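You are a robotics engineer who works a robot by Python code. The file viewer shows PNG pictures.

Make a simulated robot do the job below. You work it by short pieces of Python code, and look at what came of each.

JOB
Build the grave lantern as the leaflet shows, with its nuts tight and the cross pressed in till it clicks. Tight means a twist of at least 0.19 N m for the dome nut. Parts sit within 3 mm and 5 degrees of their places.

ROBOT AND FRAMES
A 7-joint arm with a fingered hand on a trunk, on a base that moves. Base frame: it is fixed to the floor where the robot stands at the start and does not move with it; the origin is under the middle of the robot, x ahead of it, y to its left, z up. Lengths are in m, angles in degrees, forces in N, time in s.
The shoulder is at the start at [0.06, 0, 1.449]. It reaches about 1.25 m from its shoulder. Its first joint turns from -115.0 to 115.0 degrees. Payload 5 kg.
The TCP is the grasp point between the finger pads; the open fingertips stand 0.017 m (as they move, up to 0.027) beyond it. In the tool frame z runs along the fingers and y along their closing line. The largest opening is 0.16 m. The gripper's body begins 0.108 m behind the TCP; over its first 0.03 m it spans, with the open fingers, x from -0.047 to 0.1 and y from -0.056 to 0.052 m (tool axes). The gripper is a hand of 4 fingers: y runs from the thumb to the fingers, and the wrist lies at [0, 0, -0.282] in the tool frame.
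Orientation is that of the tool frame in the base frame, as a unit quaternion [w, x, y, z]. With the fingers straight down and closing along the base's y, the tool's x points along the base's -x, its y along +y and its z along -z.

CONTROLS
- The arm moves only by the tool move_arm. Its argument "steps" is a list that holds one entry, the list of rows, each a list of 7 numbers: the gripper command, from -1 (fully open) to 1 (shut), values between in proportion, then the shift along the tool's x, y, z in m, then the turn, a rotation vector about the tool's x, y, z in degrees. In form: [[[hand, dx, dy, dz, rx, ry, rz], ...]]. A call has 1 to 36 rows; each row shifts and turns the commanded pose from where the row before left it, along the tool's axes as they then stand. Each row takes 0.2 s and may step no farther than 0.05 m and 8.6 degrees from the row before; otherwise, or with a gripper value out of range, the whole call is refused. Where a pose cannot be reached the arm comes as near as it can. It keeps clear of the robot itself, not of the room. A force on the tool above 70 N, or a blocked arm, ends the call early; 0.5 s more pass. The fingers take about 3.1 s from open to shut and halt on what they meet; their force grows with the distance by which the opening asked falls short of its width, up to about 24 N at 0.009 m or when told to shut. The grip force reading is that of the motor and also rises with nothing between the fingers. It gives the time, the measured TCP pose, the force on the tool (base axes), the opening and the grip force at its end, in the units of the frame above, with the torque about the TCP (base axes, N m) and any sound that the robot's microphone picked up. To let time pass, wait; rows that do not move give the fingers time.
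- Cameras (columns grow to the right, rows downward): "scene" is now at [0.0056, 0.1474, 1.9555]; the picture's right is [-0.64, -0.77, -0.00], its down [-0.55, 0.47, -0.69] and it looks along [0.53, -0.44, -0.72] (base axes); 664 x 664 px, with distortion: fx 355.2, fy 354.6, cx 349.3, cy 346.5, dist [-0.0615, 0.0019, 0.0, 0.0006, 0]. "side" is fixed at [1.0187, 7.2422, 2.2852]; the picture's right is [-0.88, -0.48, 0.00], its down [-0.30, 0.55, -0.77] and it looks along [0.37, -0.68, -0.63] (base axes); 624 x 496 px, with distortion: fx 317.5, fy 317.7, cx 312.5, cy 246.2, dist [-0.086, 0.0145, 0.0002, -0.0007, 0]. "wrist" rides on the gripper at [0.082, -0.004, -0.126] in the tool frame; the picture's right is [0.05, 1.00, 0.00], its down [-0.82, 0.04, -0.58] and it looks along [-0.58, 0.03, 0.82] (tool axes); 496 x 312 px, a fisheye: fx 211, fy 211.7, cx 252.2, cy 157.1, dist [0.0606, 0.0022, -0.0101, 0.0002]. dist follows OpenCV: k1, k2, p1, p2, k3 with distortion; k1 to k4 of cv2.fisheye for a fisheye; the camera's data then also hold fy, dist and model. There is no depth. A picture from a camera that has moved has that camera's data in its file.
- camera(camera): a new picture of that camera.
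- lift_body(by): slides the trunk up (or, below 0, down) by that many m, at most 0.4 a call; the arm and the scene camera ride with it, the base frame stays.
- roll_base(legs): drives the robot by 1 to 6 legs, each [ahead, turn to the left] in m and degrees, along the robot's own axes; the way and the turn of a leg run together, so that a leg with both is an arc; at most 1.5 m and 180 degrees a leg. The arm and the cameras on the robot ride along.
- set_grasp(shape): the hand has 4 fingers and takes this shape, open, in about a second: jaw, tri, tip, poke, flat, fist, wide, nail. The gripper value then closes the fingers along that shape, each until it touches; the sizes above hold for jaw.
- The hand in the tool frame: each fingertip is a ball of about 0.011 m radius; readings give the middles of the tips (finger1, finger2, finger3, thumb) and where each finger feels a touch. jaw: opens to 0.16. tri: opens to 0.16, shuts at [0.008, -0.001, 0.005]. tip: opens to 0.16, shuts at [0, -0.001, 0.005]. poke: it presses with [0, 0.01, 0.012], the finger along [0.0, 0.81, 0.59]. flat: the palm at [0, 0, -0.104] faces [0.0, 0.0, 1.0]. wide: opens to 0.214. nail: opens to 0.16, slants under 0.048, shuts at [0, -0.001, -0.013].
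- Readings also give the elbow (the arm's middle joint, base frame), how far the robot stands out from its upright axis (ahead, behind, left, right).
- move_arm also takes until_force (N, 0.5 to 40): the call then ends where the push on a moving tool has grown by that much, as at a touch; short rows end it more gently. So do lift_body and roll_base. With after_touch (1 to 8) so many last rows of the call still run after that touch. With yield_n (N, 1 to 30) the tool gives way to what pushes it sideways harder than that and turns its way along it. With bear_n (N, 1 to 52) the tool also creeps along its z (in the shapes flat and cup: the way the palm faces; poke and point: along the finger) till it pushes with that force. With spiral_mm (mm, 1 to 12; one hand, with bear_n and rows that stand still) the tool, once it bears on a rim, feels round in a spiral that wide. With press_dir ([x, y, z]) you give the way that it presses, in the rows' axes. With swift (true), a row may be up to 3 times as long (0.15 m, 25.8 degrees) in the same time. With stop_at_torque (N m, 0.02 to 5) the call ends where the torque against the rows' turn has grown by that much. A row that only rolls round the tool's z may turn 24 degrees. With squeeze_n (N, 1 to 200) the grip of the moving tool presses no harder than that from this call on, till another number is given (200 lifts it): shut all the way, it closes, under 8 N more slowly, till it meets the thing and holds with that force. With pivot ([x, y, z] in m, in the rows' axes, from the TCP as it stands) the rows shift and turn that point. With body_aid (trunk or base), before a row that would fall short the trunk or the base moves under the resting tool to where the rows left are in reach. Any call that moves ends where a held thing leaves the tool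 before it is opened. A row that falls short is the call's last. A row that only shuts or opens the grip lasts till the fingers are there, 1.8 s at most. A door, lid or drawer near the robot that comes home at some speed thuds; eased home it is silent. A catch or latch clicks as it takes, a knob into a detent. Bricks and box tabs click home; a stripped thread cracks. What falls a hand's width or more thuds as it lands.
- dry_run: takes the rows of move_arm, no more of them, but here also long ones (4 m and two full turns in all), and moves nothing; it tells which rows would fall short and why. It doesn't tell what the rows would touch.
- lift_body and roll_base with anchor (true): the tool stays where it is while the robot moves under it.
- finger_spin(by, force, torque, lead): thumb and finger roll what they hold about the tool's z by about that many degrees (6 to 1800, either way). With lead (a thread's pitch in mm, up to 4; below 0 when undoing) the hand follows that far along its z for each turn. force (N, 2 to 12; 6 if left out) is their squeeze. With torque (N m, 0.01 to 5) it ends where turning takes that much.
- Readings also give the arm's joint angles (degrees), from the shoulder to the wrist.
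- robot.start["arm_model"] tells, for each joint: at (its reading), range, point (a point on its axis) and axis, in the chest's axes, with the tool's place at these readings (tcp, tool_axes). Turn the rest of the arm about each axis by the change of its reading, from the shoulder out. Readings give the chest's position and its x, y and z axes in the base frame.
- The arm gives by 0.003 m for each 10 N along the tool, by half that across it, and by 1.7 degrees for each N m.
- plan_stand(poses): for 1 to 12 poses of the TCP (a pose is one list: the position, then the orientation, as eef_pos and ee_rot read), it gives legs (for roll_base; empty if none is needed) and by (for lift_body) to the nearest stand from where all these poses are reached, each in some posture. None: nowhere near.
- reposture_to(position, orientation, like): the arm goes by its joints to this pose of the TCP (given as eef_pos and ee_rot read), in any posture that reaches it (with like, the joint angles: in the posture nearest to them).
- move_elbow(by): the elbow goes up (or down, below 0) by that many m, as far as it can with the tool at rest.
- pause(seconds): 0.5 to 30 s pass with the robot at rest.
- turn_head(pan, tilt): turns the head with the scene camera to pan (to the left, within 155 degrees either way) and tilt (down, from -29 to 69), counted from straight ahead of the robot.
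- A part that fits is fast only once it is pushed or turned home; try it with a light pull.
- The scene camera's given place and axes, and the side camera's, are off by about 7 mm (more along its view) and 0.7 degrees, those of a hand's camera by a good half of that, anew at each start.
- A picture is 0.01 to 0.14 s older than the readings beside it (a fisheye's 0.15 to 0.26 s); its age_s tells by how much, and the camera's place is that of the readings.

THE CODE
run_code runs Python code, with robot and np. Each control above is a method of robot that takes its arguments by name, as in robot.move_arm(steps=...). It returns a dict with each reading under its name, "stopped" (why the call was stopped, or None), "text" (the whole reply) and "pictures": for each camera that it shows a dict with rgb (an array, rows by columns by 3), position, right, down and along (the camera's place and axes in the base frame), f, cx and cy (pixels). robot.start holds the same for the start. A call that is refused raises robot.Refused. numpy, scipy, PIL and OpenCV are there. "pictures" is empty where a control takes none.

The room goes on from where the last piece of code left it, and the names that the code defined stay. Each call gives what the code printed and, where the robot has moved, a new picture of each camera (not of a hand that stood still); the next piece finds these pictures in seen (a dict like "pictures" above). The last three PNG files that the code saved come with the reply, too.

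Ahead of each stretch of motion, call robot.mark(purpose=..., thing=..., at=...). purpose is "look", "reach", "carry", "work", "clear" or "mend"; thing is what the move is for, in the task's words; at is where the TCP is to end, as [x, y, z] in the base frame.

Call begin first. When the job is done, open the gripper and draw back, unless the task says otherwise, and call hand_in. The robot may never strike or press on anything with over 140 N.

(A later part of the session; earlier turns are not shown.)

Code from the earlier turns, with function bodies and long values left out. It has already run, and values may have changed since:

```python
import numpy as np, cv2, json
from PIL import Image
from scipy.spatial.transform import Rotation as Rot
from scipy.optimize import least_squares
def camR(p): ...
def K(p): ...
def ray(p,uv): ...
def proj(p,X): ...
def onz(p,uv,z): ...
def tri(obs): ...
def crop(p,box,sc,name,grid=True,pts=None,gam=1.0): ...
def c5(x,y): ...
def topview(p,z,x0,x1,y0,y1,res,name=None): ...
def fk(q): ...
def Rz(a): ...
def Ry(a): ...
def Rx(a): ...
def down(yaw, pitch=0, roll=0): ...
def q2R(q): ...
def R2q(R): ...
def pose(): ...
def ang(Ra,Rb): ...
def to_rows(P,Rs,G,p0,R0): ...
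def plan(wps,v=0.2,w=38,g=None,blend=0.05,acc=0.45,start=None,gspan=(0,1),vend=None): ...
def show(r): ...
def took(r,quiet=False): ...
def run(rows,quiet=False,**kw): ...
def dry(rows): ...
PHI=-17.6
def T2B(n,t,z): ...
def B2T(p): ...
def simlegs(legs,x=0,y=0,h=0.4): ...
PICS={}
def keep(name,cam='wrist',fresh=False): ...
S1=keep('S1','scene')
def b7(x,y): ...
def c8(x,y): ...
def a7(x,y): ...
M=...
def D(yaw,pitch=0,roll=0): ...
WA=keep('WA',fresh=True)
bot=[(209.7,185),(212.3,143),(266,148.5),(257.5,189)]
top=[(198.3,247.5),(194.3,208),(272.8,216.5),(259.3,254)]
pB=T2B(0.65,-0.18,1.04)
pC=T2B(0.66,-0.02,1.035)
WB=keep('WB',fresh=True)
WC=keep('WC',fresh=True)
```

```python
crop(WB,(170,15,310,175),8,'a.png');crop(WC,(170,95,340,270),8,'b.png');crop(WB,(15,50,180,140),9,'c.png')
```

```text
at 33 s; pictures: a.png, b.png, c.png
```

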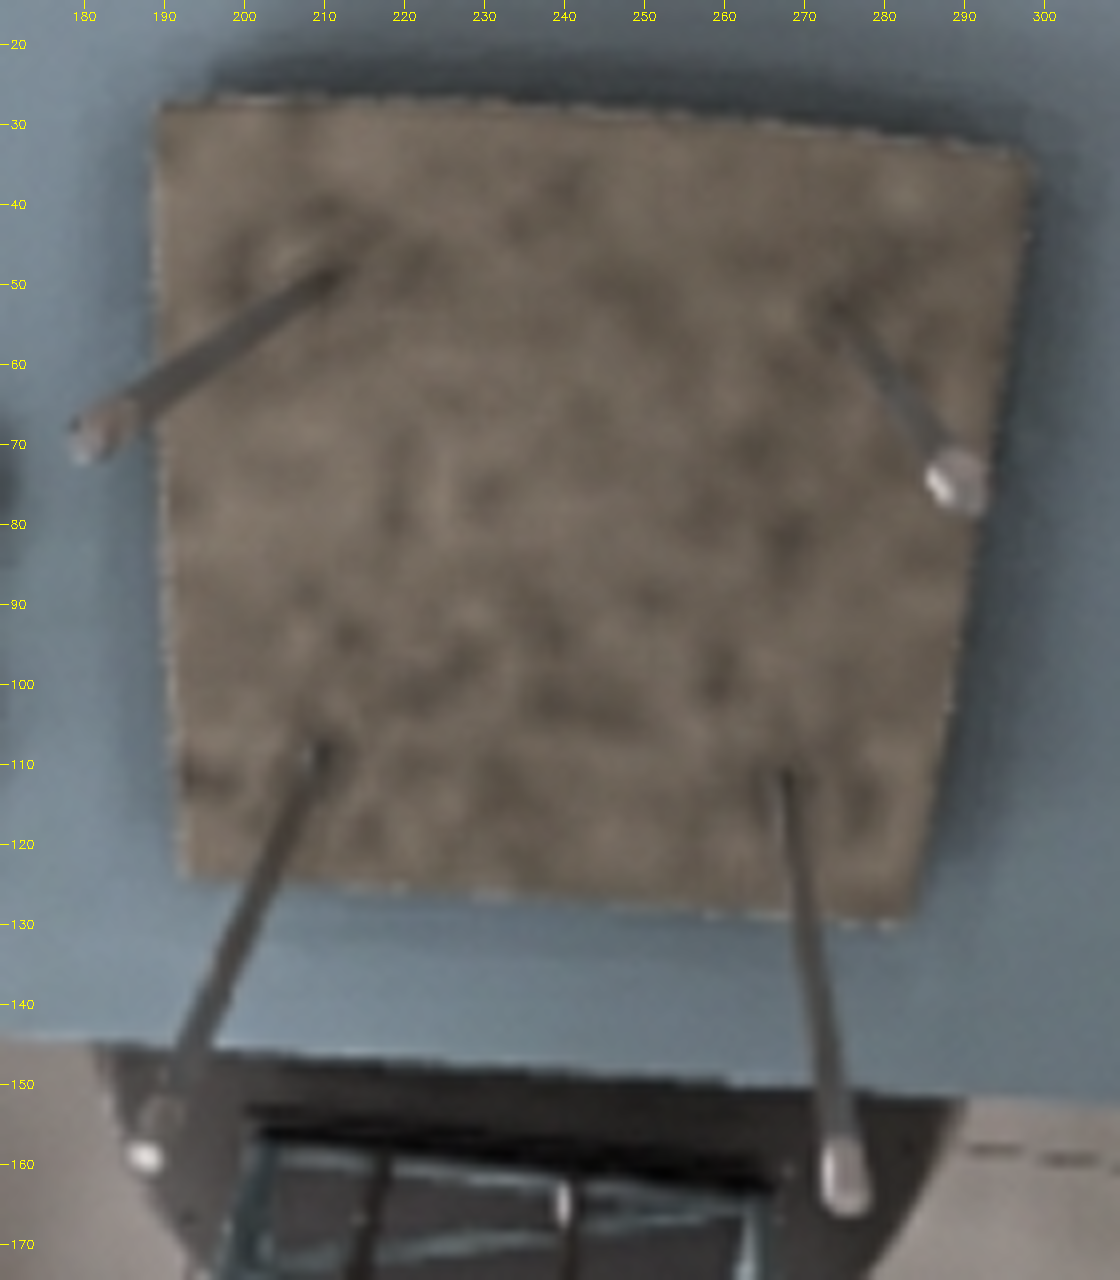

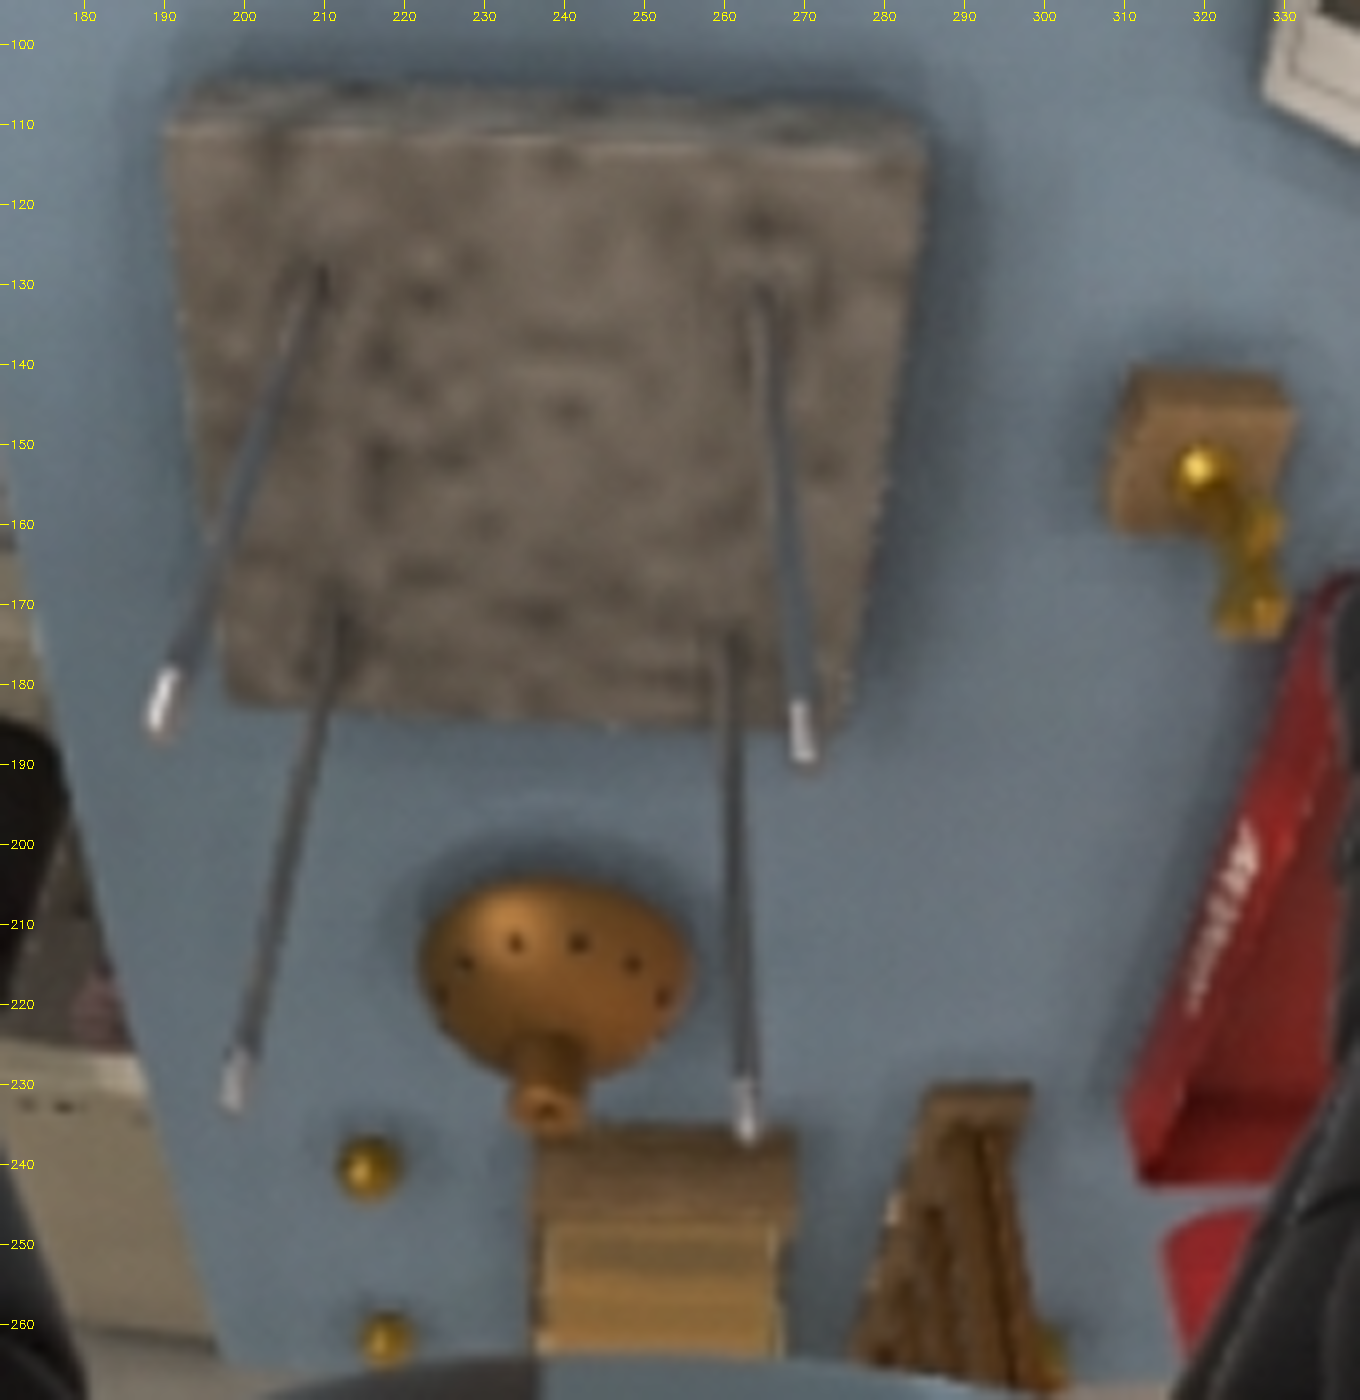

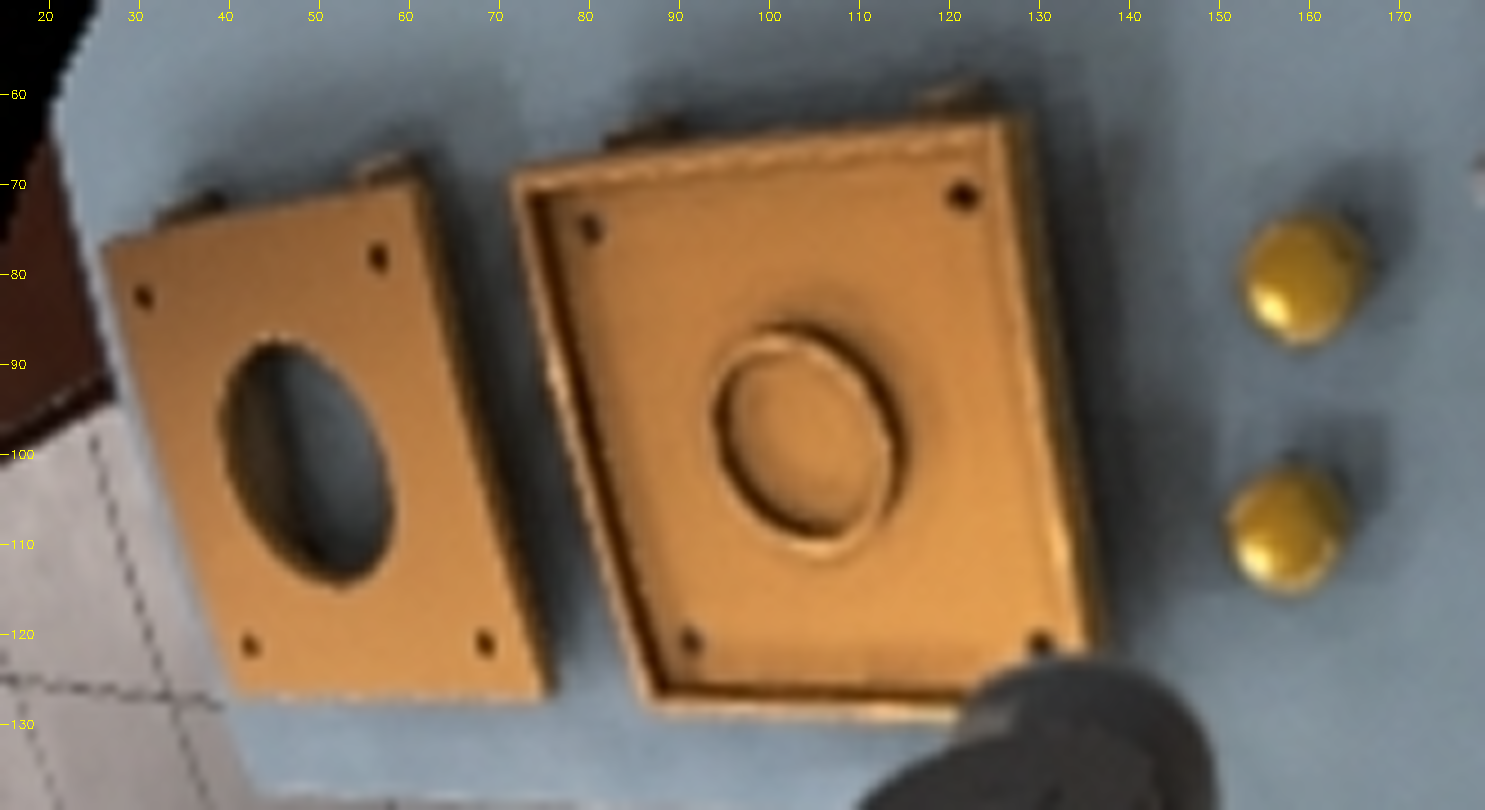

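```python
pD=T2B(0.72,0.19,0.98); RDl=D(270,-24,18)
print(Rz(-PHI)@RDl[:,2])
robot.mark(purpose='look',thing='leaflet, steps 5, 9 and 10',at=pD.tolist())
run(plan([(pD,RDl)],v=0.2,w=35)); print(pD)
WD=keep('WD',fresh=True)
crop(WD,(0,0,496,312),3,'a.png')
```

```text
[ 0.309   0.3868 -0.8688]
t 35.4 p [ 0.7457 -0.0372  0.9802] yaw/pitch/roll [-107.43  -24.02   17.75] F [0.4, -0.7, 0.1] M [0.0, -0.02, -0.01] w 0.1599 gf 0.1 q [-22.5, 34.9, 9.2, 129.3, -34.8, -12.8, 65.4]  
   | joints allow a turn about the tool's z of: [250.0, -310.0]
[ 0.7437 -0.0366  0.98  ]
at 35 s; pictures: scene, wrist, side, a.png
```

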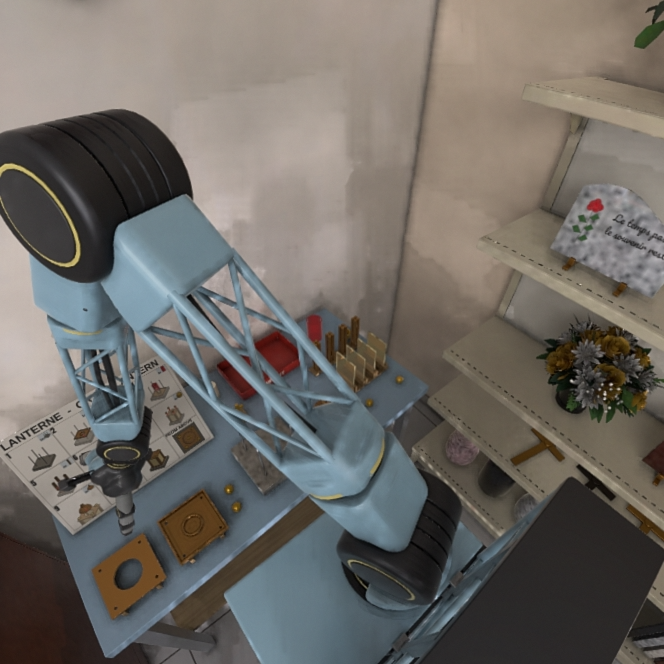

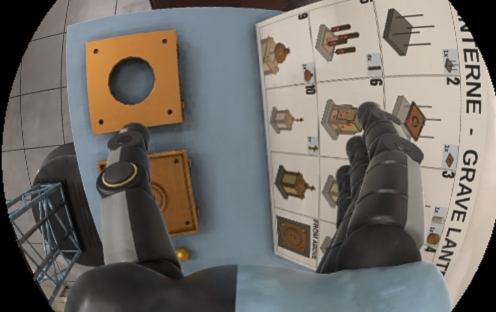

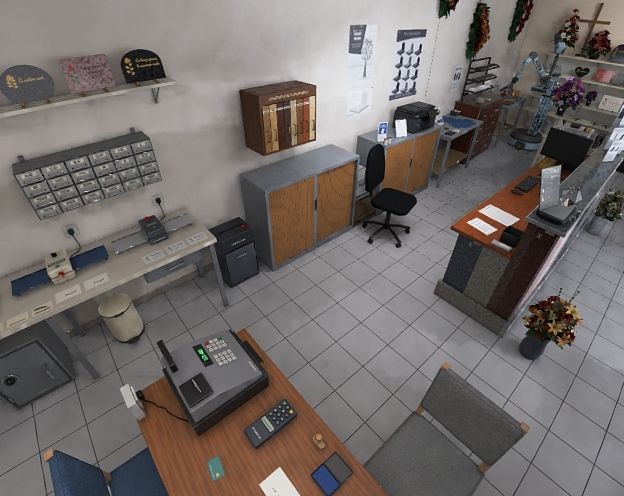

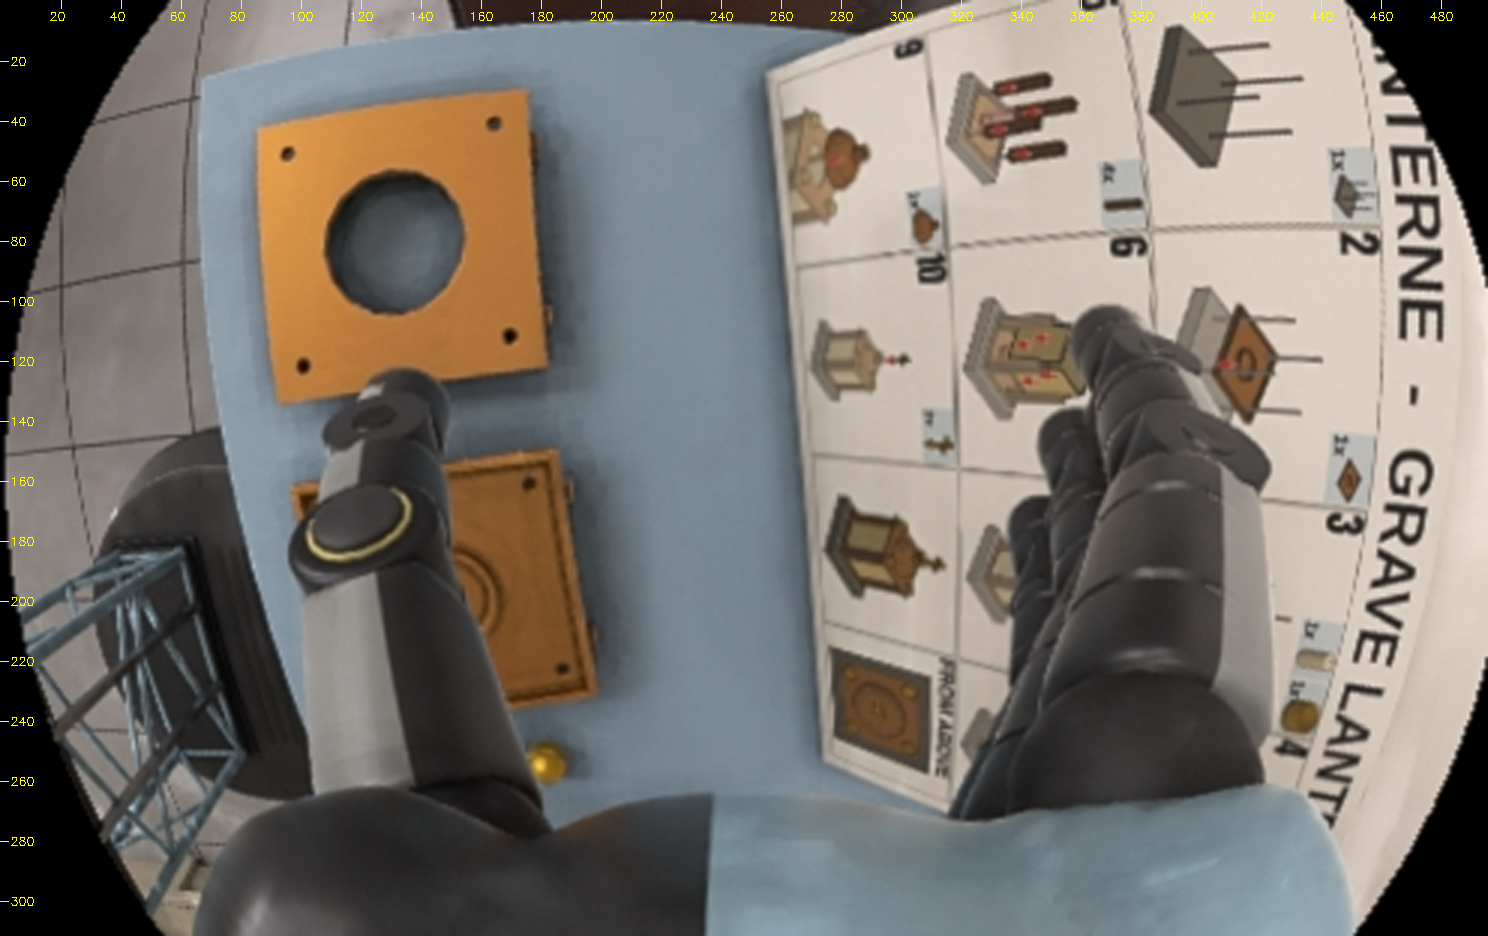

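```python
def rcrop(p,box,sc,name):
    x0,y0,x1,y1=box; a=cv2.resize(p['rgb'][y0:y1,x0:x1],None,fx=sc,fy=sc,interpolation=cv2.INTER_LANCZOS4); Image.fromarray(np.rot90(a,1)).save(name)
rcrop(WD,(250,10,385,150),10,'a.png'); rcrop(WD,(260,140,470,270),8,'b.png'); rcrop(WC,(325,0,485,195),8,'c.png')
```

```text
at 35 s; pictures: a.png, b.png, c.png
```

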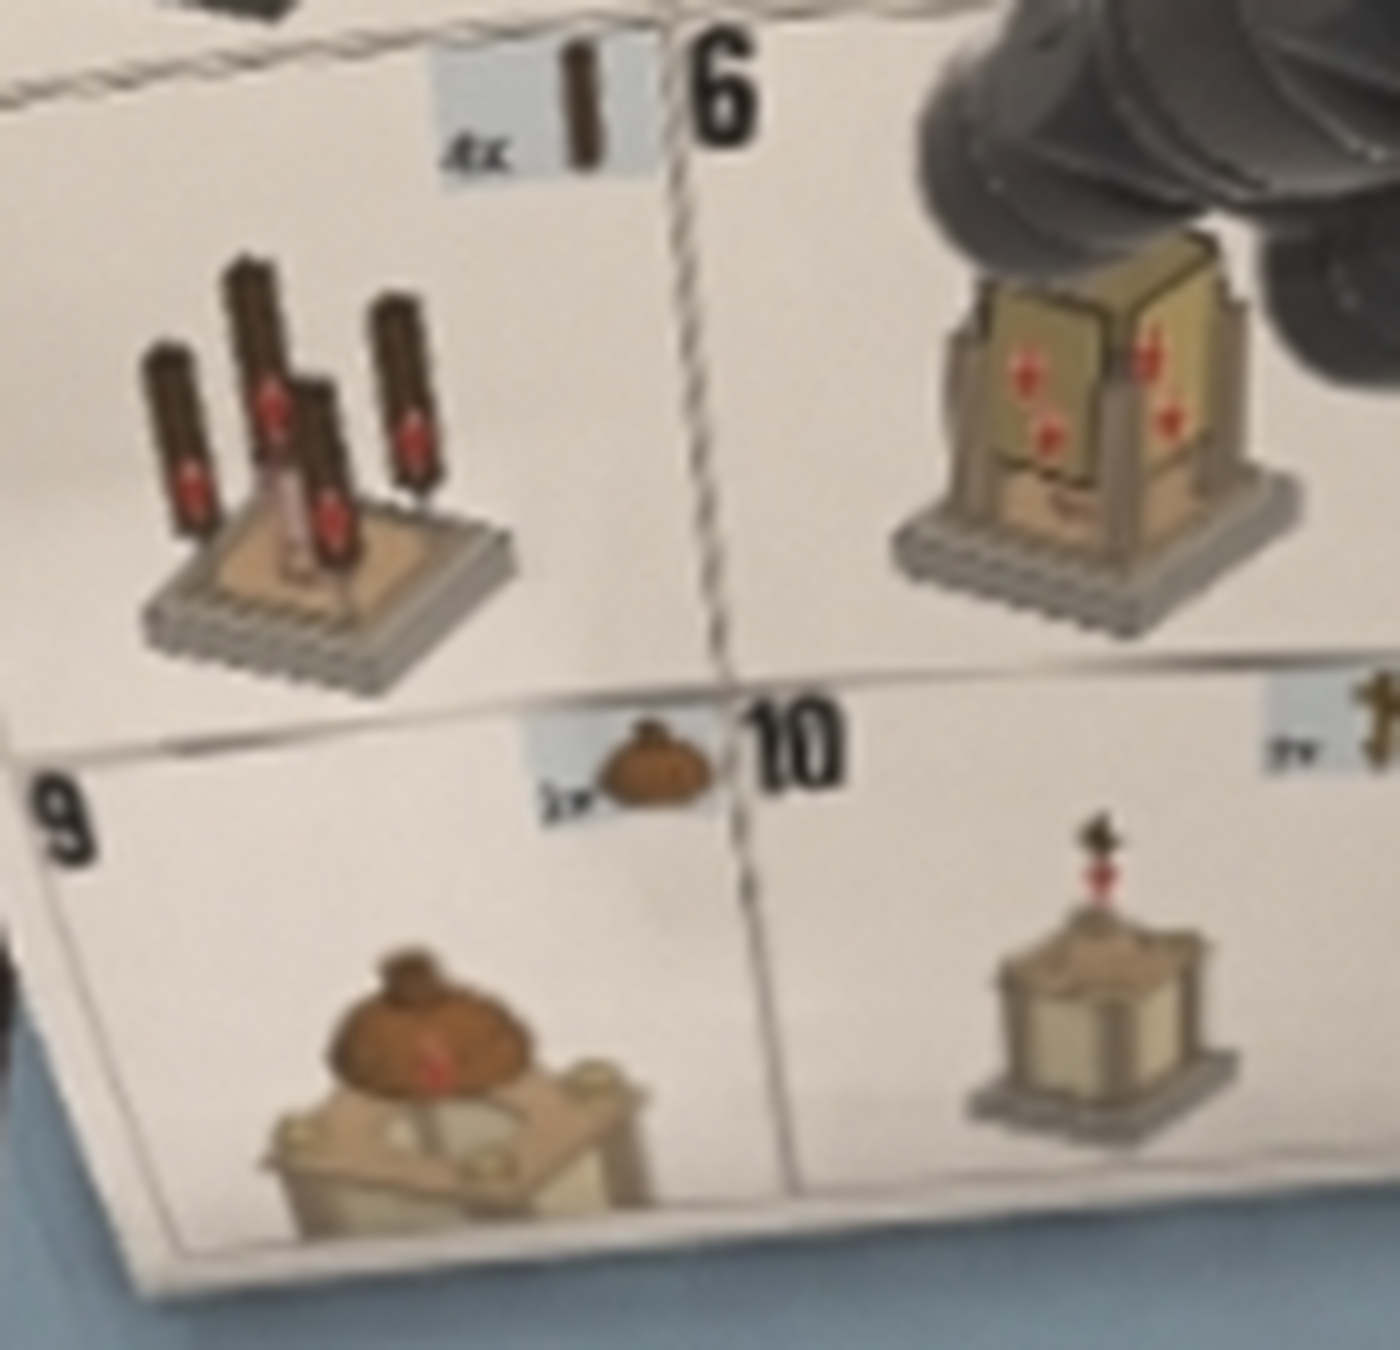

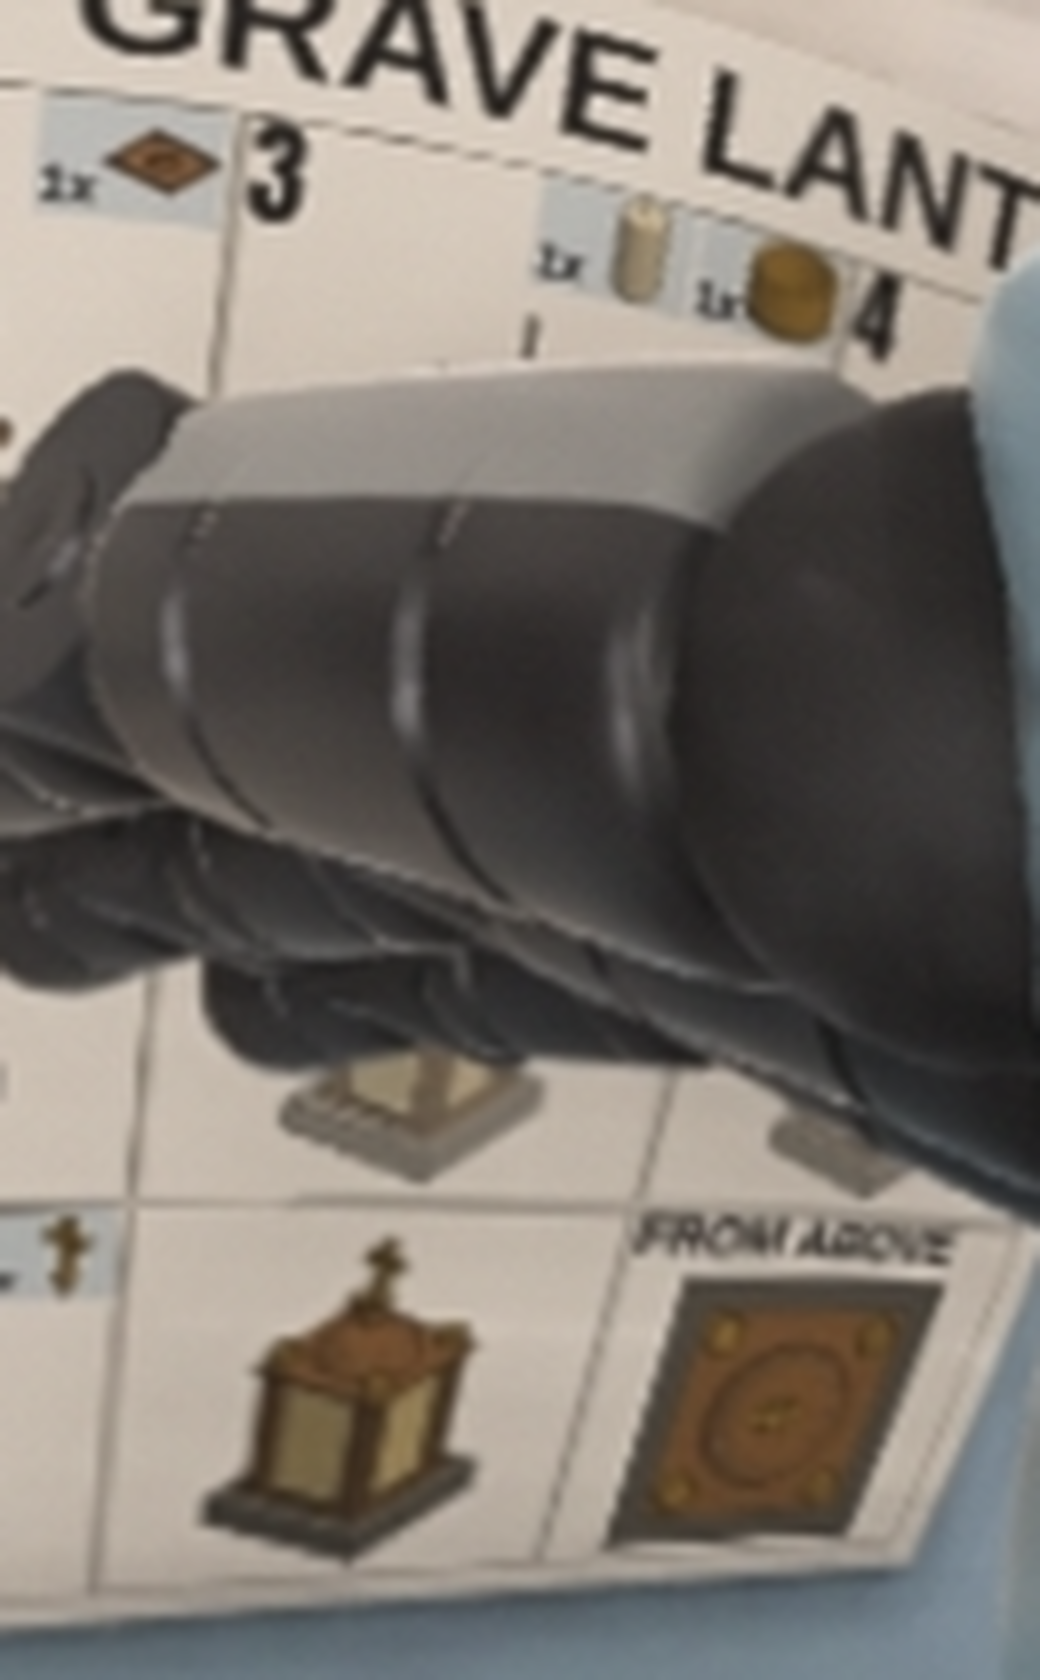

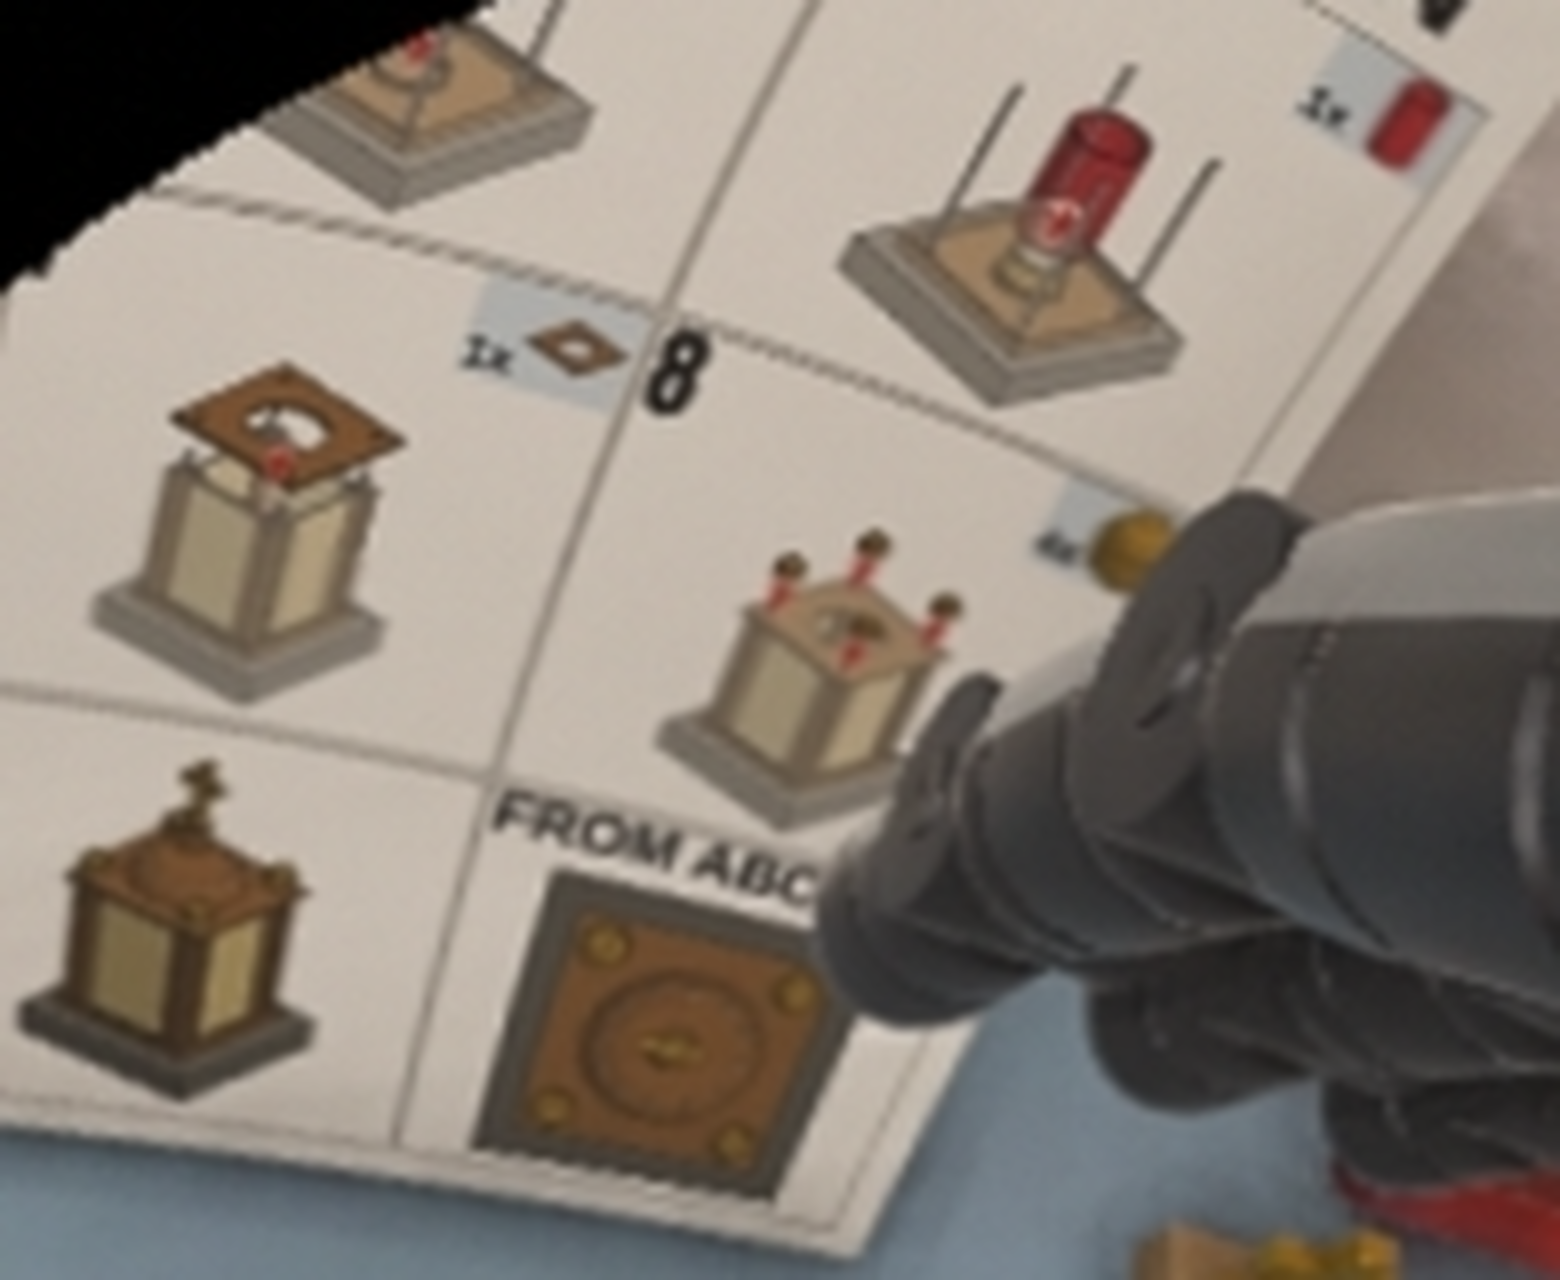

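```python
def blob(p,uv,r=3.5,dark=True,ch=0):
    im=p['rgb'][:,:,ch].astype(float); u,v=uv
    for it in range(4):
        x0,y0=int(round(u))-8,int(round(v))-8
        xs,ys=np.meshgrid(np.arange(x0,x0+17),np.arange(y0,y0+17)); ok=(xs>=0)&(ys>=0)&(xs<im.shape[1])&(ys<im.shape[0])
        a=im[np.clip(ys,0,im.shape[0]-1),np.clip(xs,0,im.shape[1]-1)]; d=np.hypot(xs-u,ys-v)
        bg=np.median(a[(d>r)&(d<r+1.5)&ok]); w=(bg-a) if dark else (a-bg)
        w=np.clip(w-0.25*w[d<r].max(),0,None)*(d<r)*ok
        u,v=(w*xs).sum()/w.sum(),(w*ys).sum()/w.sum()
    return (float(u),float(v))
def goldc(p,uv,r=10):
    im=p['rgb'].astype(float); u,v=uv
    for it in range(3):
        x0,y0=int(round(u))-25,int(round(v))-25
        xs,ys=np.meshgrid(np.arange(x0,x0+51),np.arange(y0,y0+51))
        a=im[np.clip(ys,0,im.shape[0]-1),np.clip(xs,0,im.shape[1]-1)]
        w=np.clip(((a[...,0]-a[...,2])+22)/60,0,1); w=np.clip((w-0.2)/0.6,0,1)*(np.hypot(xs-u,ys-v)<r)
        u,v=(w*xs).sum()/w.sum(),(w*ys).sum()/w.sum()
    return (float(u),float(v)),float(np.sqrt(w.sum()/np.pi))
def px(box0,sc): return lambda x,y:(box0[0]+x/sc-.5,box0[1]+y/sc-.5)
fA=px((180,110),8); fB=px((170,15),8); fC=px((170,95),8); fB2=px((15,50),9); f3=px((0,0),3)
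OBS={}
def ob(pt,pic,uv,sig=0.4): OBS.setdefault(pt,{})[pic]=(np.array(uv,float),sig)
for k,a,b,c in [('rodBL',fA(146,1104),fB(91,441),fC(805,755)),('rodBR',fA(116,785),fB(960,489),fC(748,1131)),('rodFR',fA(745,852),fB(848,1195),fC(233,1097)),('rodFL',None,fB(146,1154),fC(160,722))]:
    if a: ob(k,'WA',a,0.5)
    ob(k,'WB',b,0.5); ob(k,'WC',c,0.6)
for k,a,b,c in [('stBL',fA(125,674),fB(159,102),fC(928,152)),('stBR',fA(117,130),fB(1033,152),fC(846,733)),('stFR',fA(874,211),fB(916,924),fC(227,700)),('stFL',None,fB(180,878),fC(162,126))]:
    if a: ob(k,'WA',a,0.8)
    ob(k,'WB',b,0.7); ob(k,'WC',c,0.7)
for k,pic,uv in [('bBL','WB',fB2(590,228)),('bBR','WB',fB2(962,195)),('bFL','WB',fB2(692,641)),('bBR','WC',f3(751,100)),('bFR','WC',f3(557,99)),('bBL','WD',f3(528,483)),('bBR','WD',f3(562,668)),('bBR','WA',fA(349,961)),
   ('tBL','WB',fB2(143,297)),('tBR','WB',fB2(378,257)),('tFL','WB',fB2(251,646)),('tFR','WB',fB2(485,643)),('tBL','WD',f3(493,123)),('tBR','WD',f3(510,336)),('tFL','WD',f3(287,153)),('tFR','WD',f3(303,366)),
   ('dome','WA',f3(741,165)),('dome','WB',f3(1115,298)),('dome','WC',fC(546,1110))]:
    c=blob(PICS[pic],uv,r=3.0 if k!='dome' or pic=='WA' else 2.2); ob(k,pic,c,0.3)
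ob('bFR','WB',fB2(1040,642),0.5)
for k,pic,uv in [('nutA','WA',(234,210.5)),('nutA','WB',(159,80)),('nutA','WC',(234,73)),('nutB','WB',(157.5,108)),('nutB','WC',(202,67)),('nutC','WB',(437,136.5)),('nutC','WC',(215.5,240.5))]:
    c,r=goldc(PICS[pic],uv,r=10 if k!='nutC' else 7); ob(k,pic,c,0.4); print(k,pic,c,r)
ob('leafBR','WC',fC(1262,98),0.6); ob('leafBR','WD',f3(823,762),0.8)
# nominal camera in tool frame
Rs=[];Ts=[]
for n in ('WA','WB','WC','WD'):
    p=PICS[n]; Rs.append(p['tR'].T@camR(p)); Ts.append(p['tR'].T@(p['position']-p['tp']))
print(np.array(Ts)); print([ang(Rs[0],R) for R in Rs])
RC0=Rot.from_matrix(np.array(Rs)).mean().as_matrix(); TC0=np.mean(Ts,0)
CAL={'x':np.zeros(6),'df':0.0}
def fix(p,x=None,dp=None):
    x=CAL['x'] if x is None else x
    tR,tp=p['tR'],p['tp']
    if dp is not None: tR=Rot.from_rotvec(dp[3:]).as_matrix()@tR; tp=tp+dp[:3]
    R=tR@Rot.from_rotvec(x[3:6]).as_matrix()@RC0
    q=dict(p); q['position']=tp+tR@(TC0+x[:3]); q['right'],q['down'],q['along']=R.T; return q
PTS={}; DP={}
def BA(sp=0.0003,sr=0.1,verbose=True,extra=None):
    names=[k for k in OBS if len(OBS[k])>=2]; pics=sorted({n for k in names for n in OBS[k]})
    X0=[tri([(fix(PICS[n]),OBS[k][n][0]) for n in OBS[k]])[0] for k in names]
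    by={n:[(i,)+OBS[k][n] for i,k in enumerate(names) if n in OBS[k]] for n in pics}
    by={n:(np.array([a[0] for a in v]),np.array([a[1] for a in v]),np.array([a[2] for a in v])) for n,v in by.items()}
    def un(v): return v[:6],v[6:6+6*len(pics)].reshape(-1,6),v[6+6*len(pics):].reshape(-1,3)
    def res(v):
        x,dp,X=un(v); o=[x[:3]/0.004,x[3:]/np.radians(0.5),(dp[:,:3]/sp).ravel(),(dp[:,3:]/np.radians(sr)).ravel()]
        if extra: o.append(extra(dict(zip(names,X))))
        for j,n in enumerate(pics):
            idx,uv,sg=by[n]; o.append(((proj(fix(PICS[n],x,dp[j]),X[idx])-uv)/sg[:,None]).ravel())
        return np.concatenate(o)
    v0=np.r_[CAL['x'],np.zeros(6*len(pics)),np.ravel(X0)]
    so=least_squares(res,v0,x_scale=0.001,loss='soft_l1',f_scale=2.0)
    x,dp,X=un(so.x); CAL['x']=x.copy(); sd=np.sqrt(np.diag(np.linalg.inv(so.jac.T@so.jac))); sx,_,sX=un(sd)
    print('cost',so.cost,'n',len(so.fun)-len(v0),'cal mm',x[:3]*1e3,'+-',sx[:3]*1e3,'deg',np.degrees(x[3:]),'+-',np.degrees(sx[3:]))
    for j,n in enumerate(pics):
        DP[n]=dp[j]
        if verbose: print(n,(dp[j,:3]*1e3).round(2),np.degrees(dp[j,3:]).round(2))
    for i,k in enumerate(names):
        PTS[k]=X[i].copy()
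        if verbose is True or (verbose and any(k.startswith(a) for a in verbose)): print(k,B2T(X[i]),(sX[i]*1e3).round(1),{n:tuple((proj(fix(PICS[n],x,DP[n]),X[i])[0]-OBS[k][n][0]).round(1).tolist()) for n in OBS[k]})
BA()
```

```text
nutA WA (234.1760168302945, 210.9897148200093) 6.150270303667457
nutA WB (159.42345002108812, 80.32349219738506) 7.930493575128052
nutA WC (234.66800987911085, 73.07370336669698) 8.24748775623338
nutB WB (157.44522322108793, 108.23891513027579) 7.617720173356436
nutB WC (202.45837655601656, 66.6266856846473) 8.257666206234925
nutC WB (437.73840445269025, 136.89292340312753) 5.775867420597346
nutC WC (215.72628043660785, 240.8073047858942) 4.589281440032577
[[ 0.0813 -0.0037 -0.1245]
 [ 0.0807 -0.0048 -0.1267]
 [ 0.0816 -0.0035 -0.1263]
 [ 0.0829 -0.0054 -0.1262]]
[np.float64(0.0), np.float64(0.15966284300108727), np.float64(0.21410050501231975), np.float64(0.1290194693947055)]
cost 109.53721032441501 n 40 cal mm [  0.1052   3.6624 -17.0458] +- [1.0119 0.9733 3.6389] deg [ 0.306   0.0201 -0.291 ] +- [0.1386 0.1503 0.1899]
WA [-0.05 -0.15 -0.22] [-0.01  0.01 -0.05]
WB [-0.09  0.26 -0.02] [-0.1  -0.05 -0.13]
WC [ 0.27 -0.06  0.13] [-0.04  0.05  0.16]
WD [-0.11 -0.04  0.11] [-0.01  0.05  0.06]
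rodBL [ 0.6895 -0.115   0.992 ] [0.6 0.7 4.1] {'WA': (0.1, -0.5), 'WB': (-0.3, 0.0), 'WC': (-0.0, 0.4)}
rodBR [ 0.6909 -0.2139  0.9933] [0.6 0.7 4. ] {'WA': (0.0, -0.2), 'WB': (-0.1, 0.2), 'WC': (0.6, 0.2)}
rodFR [ 0.5913 -0.2147  0.9925] [0.6 0.8 4.1] {'WA': (-0.1, -0.8), 'WB': (-0.7, 0.5), 'WC': (0.5, 0.8)}
rodFL [ 0.5898 -0.1153  0.9914] [0.7 0.7 4.2] {'WB': (-0.0, -0.2), 'WC': (-0.3, 0.2)}
stBL [ 0.7239 -0.0802  0.8404] [1.1 1.1 4.9] {'WA': (0.3, -0.9), 'WB': (-0.6, 0.3), 'WC': (0.4, 0.4)}
stBR [ 0.7256 -0.247   0.8431] [1.1 1.1 4.7] {'WA': (-0.9, -0.4), 'WB': (-0.4, 0.9), 'WC': (0.4, 0.0)}
stFR [ 0.5569 -0.2496  0.8397] [1.2 1.  4.8] {'WA': (0.1, -0.4), 'WB': (-0.5, 0.4), 'WC': (0.7, 0.2)}
stFL [ 0.5563 -0.0813  0.8412] [1.4 1.1 5.2] {'WB': (0.0, 0.2), 'WC': (0.2, -0.1)}
bBL [0.6537 0.1502 0.8376] [1.4 1.3 5.4] {'WB': (0.0, 0.0), 'WD': (0.0, -0.0)}
bBR [0.654  0.049  0.8318] [0.9 0.9 5.8] {'WB': (1.4, -0.5), 'WC': (-0.3, -0.4), 'WD': (0.0, 0.1), 'WA': (-0.1, 4.1)}
bFR [0.5556 0.0485 0.8377] [1.  1.1 4.9] {'WC': (0.1, -0.0), 'WB': (0.1, 0.3)}
tBL [0.6521 0.318  0.8396] [2.2 2.8 6.1] {'WB': (0.0, 0.0), 'WD': (0.0, -0.0)}
tBR [0.6531 0.219  0.8391] [1.7 1.8 5.6] {'WB': (-0.0, -0.0), 'WD': (-0.0, 0.0)}
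tFL [0.553  0.3172 0.8394] [1.6 3.3 6.1] {'WB': (-0.0, -0.2), 'WD': (-0.1, 0.0)}
tFR [0.5541 0.218  0.8392] [1.2 2.2 5.6] {'WB': (-0.0, -0.3), 'WD': (-0.1, 0.0)}
dome [ 0.6495 -0.3796  0.8766] [0.8 0.9 4.3] {'WA': (0.2, 0.1), 'WB': (0.3, 0.2), 'WC': (1.0, -0.4)}
nutA [ 0.6327 -0.0184  0.8248] [0.8 0.9 4.7] {'WA': (-0.0, -0.5), 'WB': (-0.4, 0.2), 'WC': (0.1, 0.2)}
nutB [ 0.5781 -0.0086  0.8235] [0.9 0.9 4.8] {'WB': (0.0, 0.0), 'WC': (0.0, -0.0)}
nutC [ 0.43   -1.1415  0.4383] [32.3 41.7 34.6] {'WB': (-0.1, -1.9), 'WC': (-8.9, 0.8)}
leafBR [ 0.8085 -0.0722  0.8071] [2.  3.8 8.2] {'WC': (-0.3, -0.1), 'WD': (0.6, -0.0)}
at 35 s; pictures: none, as the robot has not moved
```

```python
OBS['nutD']={'WB':OBS['nutC'].pop('WB')}; c,_=goldc(WC,fC(387,1338),5); ob('nutD','WC',c,0.6)
del OBS['bBR']['WA']; ob('bBR','WA',blob(WA,fA(349,961),2.2),0.6); print(OBS['bBR']['WA'],fA(349,961))
CAL['x']=np.zeros(6); BA(sp=0.0001,sr=0.02,verbose=False)
for n in ('WA','WB','WC','WD','W1'):
    p=PICS[n]; p['tp_read'],p['tR_read']=p['tp'],p['tR']
    p['tR']=camR(p)@RC0.T; p['tp']=p['position']-p['tR']@TC0
CAL['x']=np.zeros(6); BA(sp=0.0001,sr=0.02)
```

```text
(array([223.0845, 229.4648]), 0.6) (223.125, 229.625)
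cost 35.43494917670103 n 40 cal mm [ -1.6022   1.349  -25.277 ] +- [0.7063 0.8144 2.4651] deg [ 0.1203  0.4236 -0.6905] +- [0.1117 0.1132 0.1401]
cost 34.301678394309825 n 40 cal mm [  1.1971   1.9158 -14.4291] +- [0.7404 0.8806 2.8224] deg [ 0.1584  0.4011 -0.4843] +- [0.1147 0.1183 0.1559]
WA [ 0.02 -0.02  0.01] [ 0. -0. -0.]
WB [-0.04  0.01 -0.02] [-0.01  0.01 -0.02]
WC [ 0.02  0.04 -0.01] [ 0.01 -0.    0.01]
WD [ 0.   -0.02  0.02] [-0.    0.    0.01]
rodBL [ 0.69   -0.1131  0.9863] [0.5 0.7 3.2] {'WA': (-0.1, 0.7), 'WB': (0.4, -0.0), 'WC': (-0.1, -0.5)}
rodBR [ 0.6917 -0.2135  0.9868] [0.5 0.6 3. ] {'WA': (-0.1, 0.0), 'WB': (0.1, 0.3), 'WC': (0.6, -0.3)}
rodFR [ 0.591  -0.2147  0.9863] [0.5 0.6 3.1] {'WA': (0.0, -0.5), 'WB': (-0.6, 0.2), 'WC': (0.4, 0.8)}
rodFL [ 0.5897 -0.1139  0.9868] [0.7 0.6 3.3] {'WB': (-0.1, -0.3), 'WC': (-0.4, 0.2)}
stBL [ 0.7254 -0.0778  0.8322] [0.9 0.9 3.8] {'WA': (-0.2, -0.1), 'WB': (0.0, 0.4), 'WC': (0.3, -0.0)}
stBR [ 0.7278 -0.247   0.8341] [1.1 1.  3.7] {'WA': (-1.4, -0.4), 'WB': (-0.3, 1.3), 'WC': (0.4, -0.1)}
stFR [ 0.5565 -0.2504  0.8303] [1.1 1.  3.7] {'WA': (-0.1, -0.5), 'WB': (-0.6, 0.5), 'WC': (0.5, 0.2)}
stFL [ 0.5559 -0.0795  0.8338] [1.4 1.  4.4] {'WB': (0.0, 0.1), 'WC': (0.1, -0.1)}
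bBL [0.6529 0.1547 0.8314] [1.1 0.9 4.3] {'WB': (0.0, 0.1), 'WD': (0.1, -0.0)}
bBR [0.6541 0.0534 0.8279] [0.8 0.6 4.1] {'WB': (0.4, -0.2), 'WC': (-0.6, -0.9), 'WD': (0.6, 0.3), 'WA': (0.2, 0.7)}
bFR [0.5546 0.0517 0.8305] [0.8 0.8 4.1] {'WC': (0.1, -0.0), 'WB': (0.1, 0.2)}
tBL [0.6508 0.3253 0.8327] [1.7 2.2 4.9] {'WB': (-0.1, -0.2), 'WD': (-0.1, 0.0)}
tBR [0.6521 0.2244 0.8327] [1.3 1.3 4.5] {'WB': (-0.0, -0.1), 'WD': (-0.1, 0.0)}
tFL [0.5495 0.3249 0.831 ] [1.2 2.6 4.9] {'WB': (-0.0, -0.2), 'WD': (-0.1, 0.0)}
tFR [0.5513 0.2234 0.8316] [0.9 1.7 4.5] {'WB': (-0.0, -0.2), 'WD': (-0.1, 0.0)}
dome [ 0.6508 -0.3816  0.8682] [0.6 0.6 3.2] {'WA': (-0.1, -0.1), 'WB': (-0.3, 0.6), 'WC': (0.9, -0.0)}
nutA [ 0.6326 -0.0158  0.8156] [0.6 0.7 3.6] {'WA': (-0.3, 0.1), 'WB': (0.2, 0.1), 'WC': (-0.1, -0.1)}
nutB [ 0.5778 -0.006   0.8162] [0.7 0.7 4. ] {'WB': (-0.0, -0.1), 'WC': (-0.1, 0.0)}
leafBR [ 0.81   -0.0688  0.8019] [1.9 3.5 7.4] {'WC': (-0.5, -0.1), 'WD': (1.2, -0.0)}
nutD [ 0.5786 -0.6712  0.8022] [ 6.8 10.3  9.2] {'WB': (0.1, 0.3), 'WC': (1.0, -0.7)}
at 35 s; pictures: none, as the robot has not moved
```

```python
def sphere_outline(p,C,r,n=60):
    d=C-p['position']; L=np.linalg.norm(d); d/=L
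    a=np.cross(d,[0.3,0.5,0.8]);a/=np.linalg.norm(a);b=np.cross(d,a); th=np.linspace(0,2*np.pi,n,endpoint=False)
    rr=r*np.sqrt(1-(r/L)**2)
    return proj(p,C-d*r*r/L+rr*(np.outer(np.cos(th),a)+np.outer(np.sin(th),b)))
def overlay(p,box,sc,name,sets,gam=1.0):
    crop(p,box,sc,name,gam=gam); a=np.array(Image.open(name)); x0,y0=box[:2]
    cols=[(0,255,0),(255,0,255),(0,200,255),(255,80,0),(255,255,255)]
    for i,pts in enumerate(sets):
        for u,v in np.array(pts).reshape(-1,2):
            if np.isfinite(u) and abs(u)<1e4 and abs(v)<1e4: cv2.circle(a,(int(round((u-x0+.5)*sc)),int(round((v-y0+.5)*sc))),1,cols[i%5],-1)
    Image.fromarray(a).save(name)
def tipsets(p,xs):
    return [np.vstack([sphere_outline(fix(p,x),p['tp']+p['tR']@np.array(t),0.011) for t in p['tips']]) for x in xs]
overlay(WD,(325,90,425,200),10,'a.png',tipsets(WD,[np.zeros(6),CAL['x']]),gam=0.7)
overlay(WB,(90,105,170,180),12,'b.png',tipsets(WB,[np.zeros(6),CAL['x']]),gam=0.7)
```

```text
at 35 s; pictures: a.png, b.png
```

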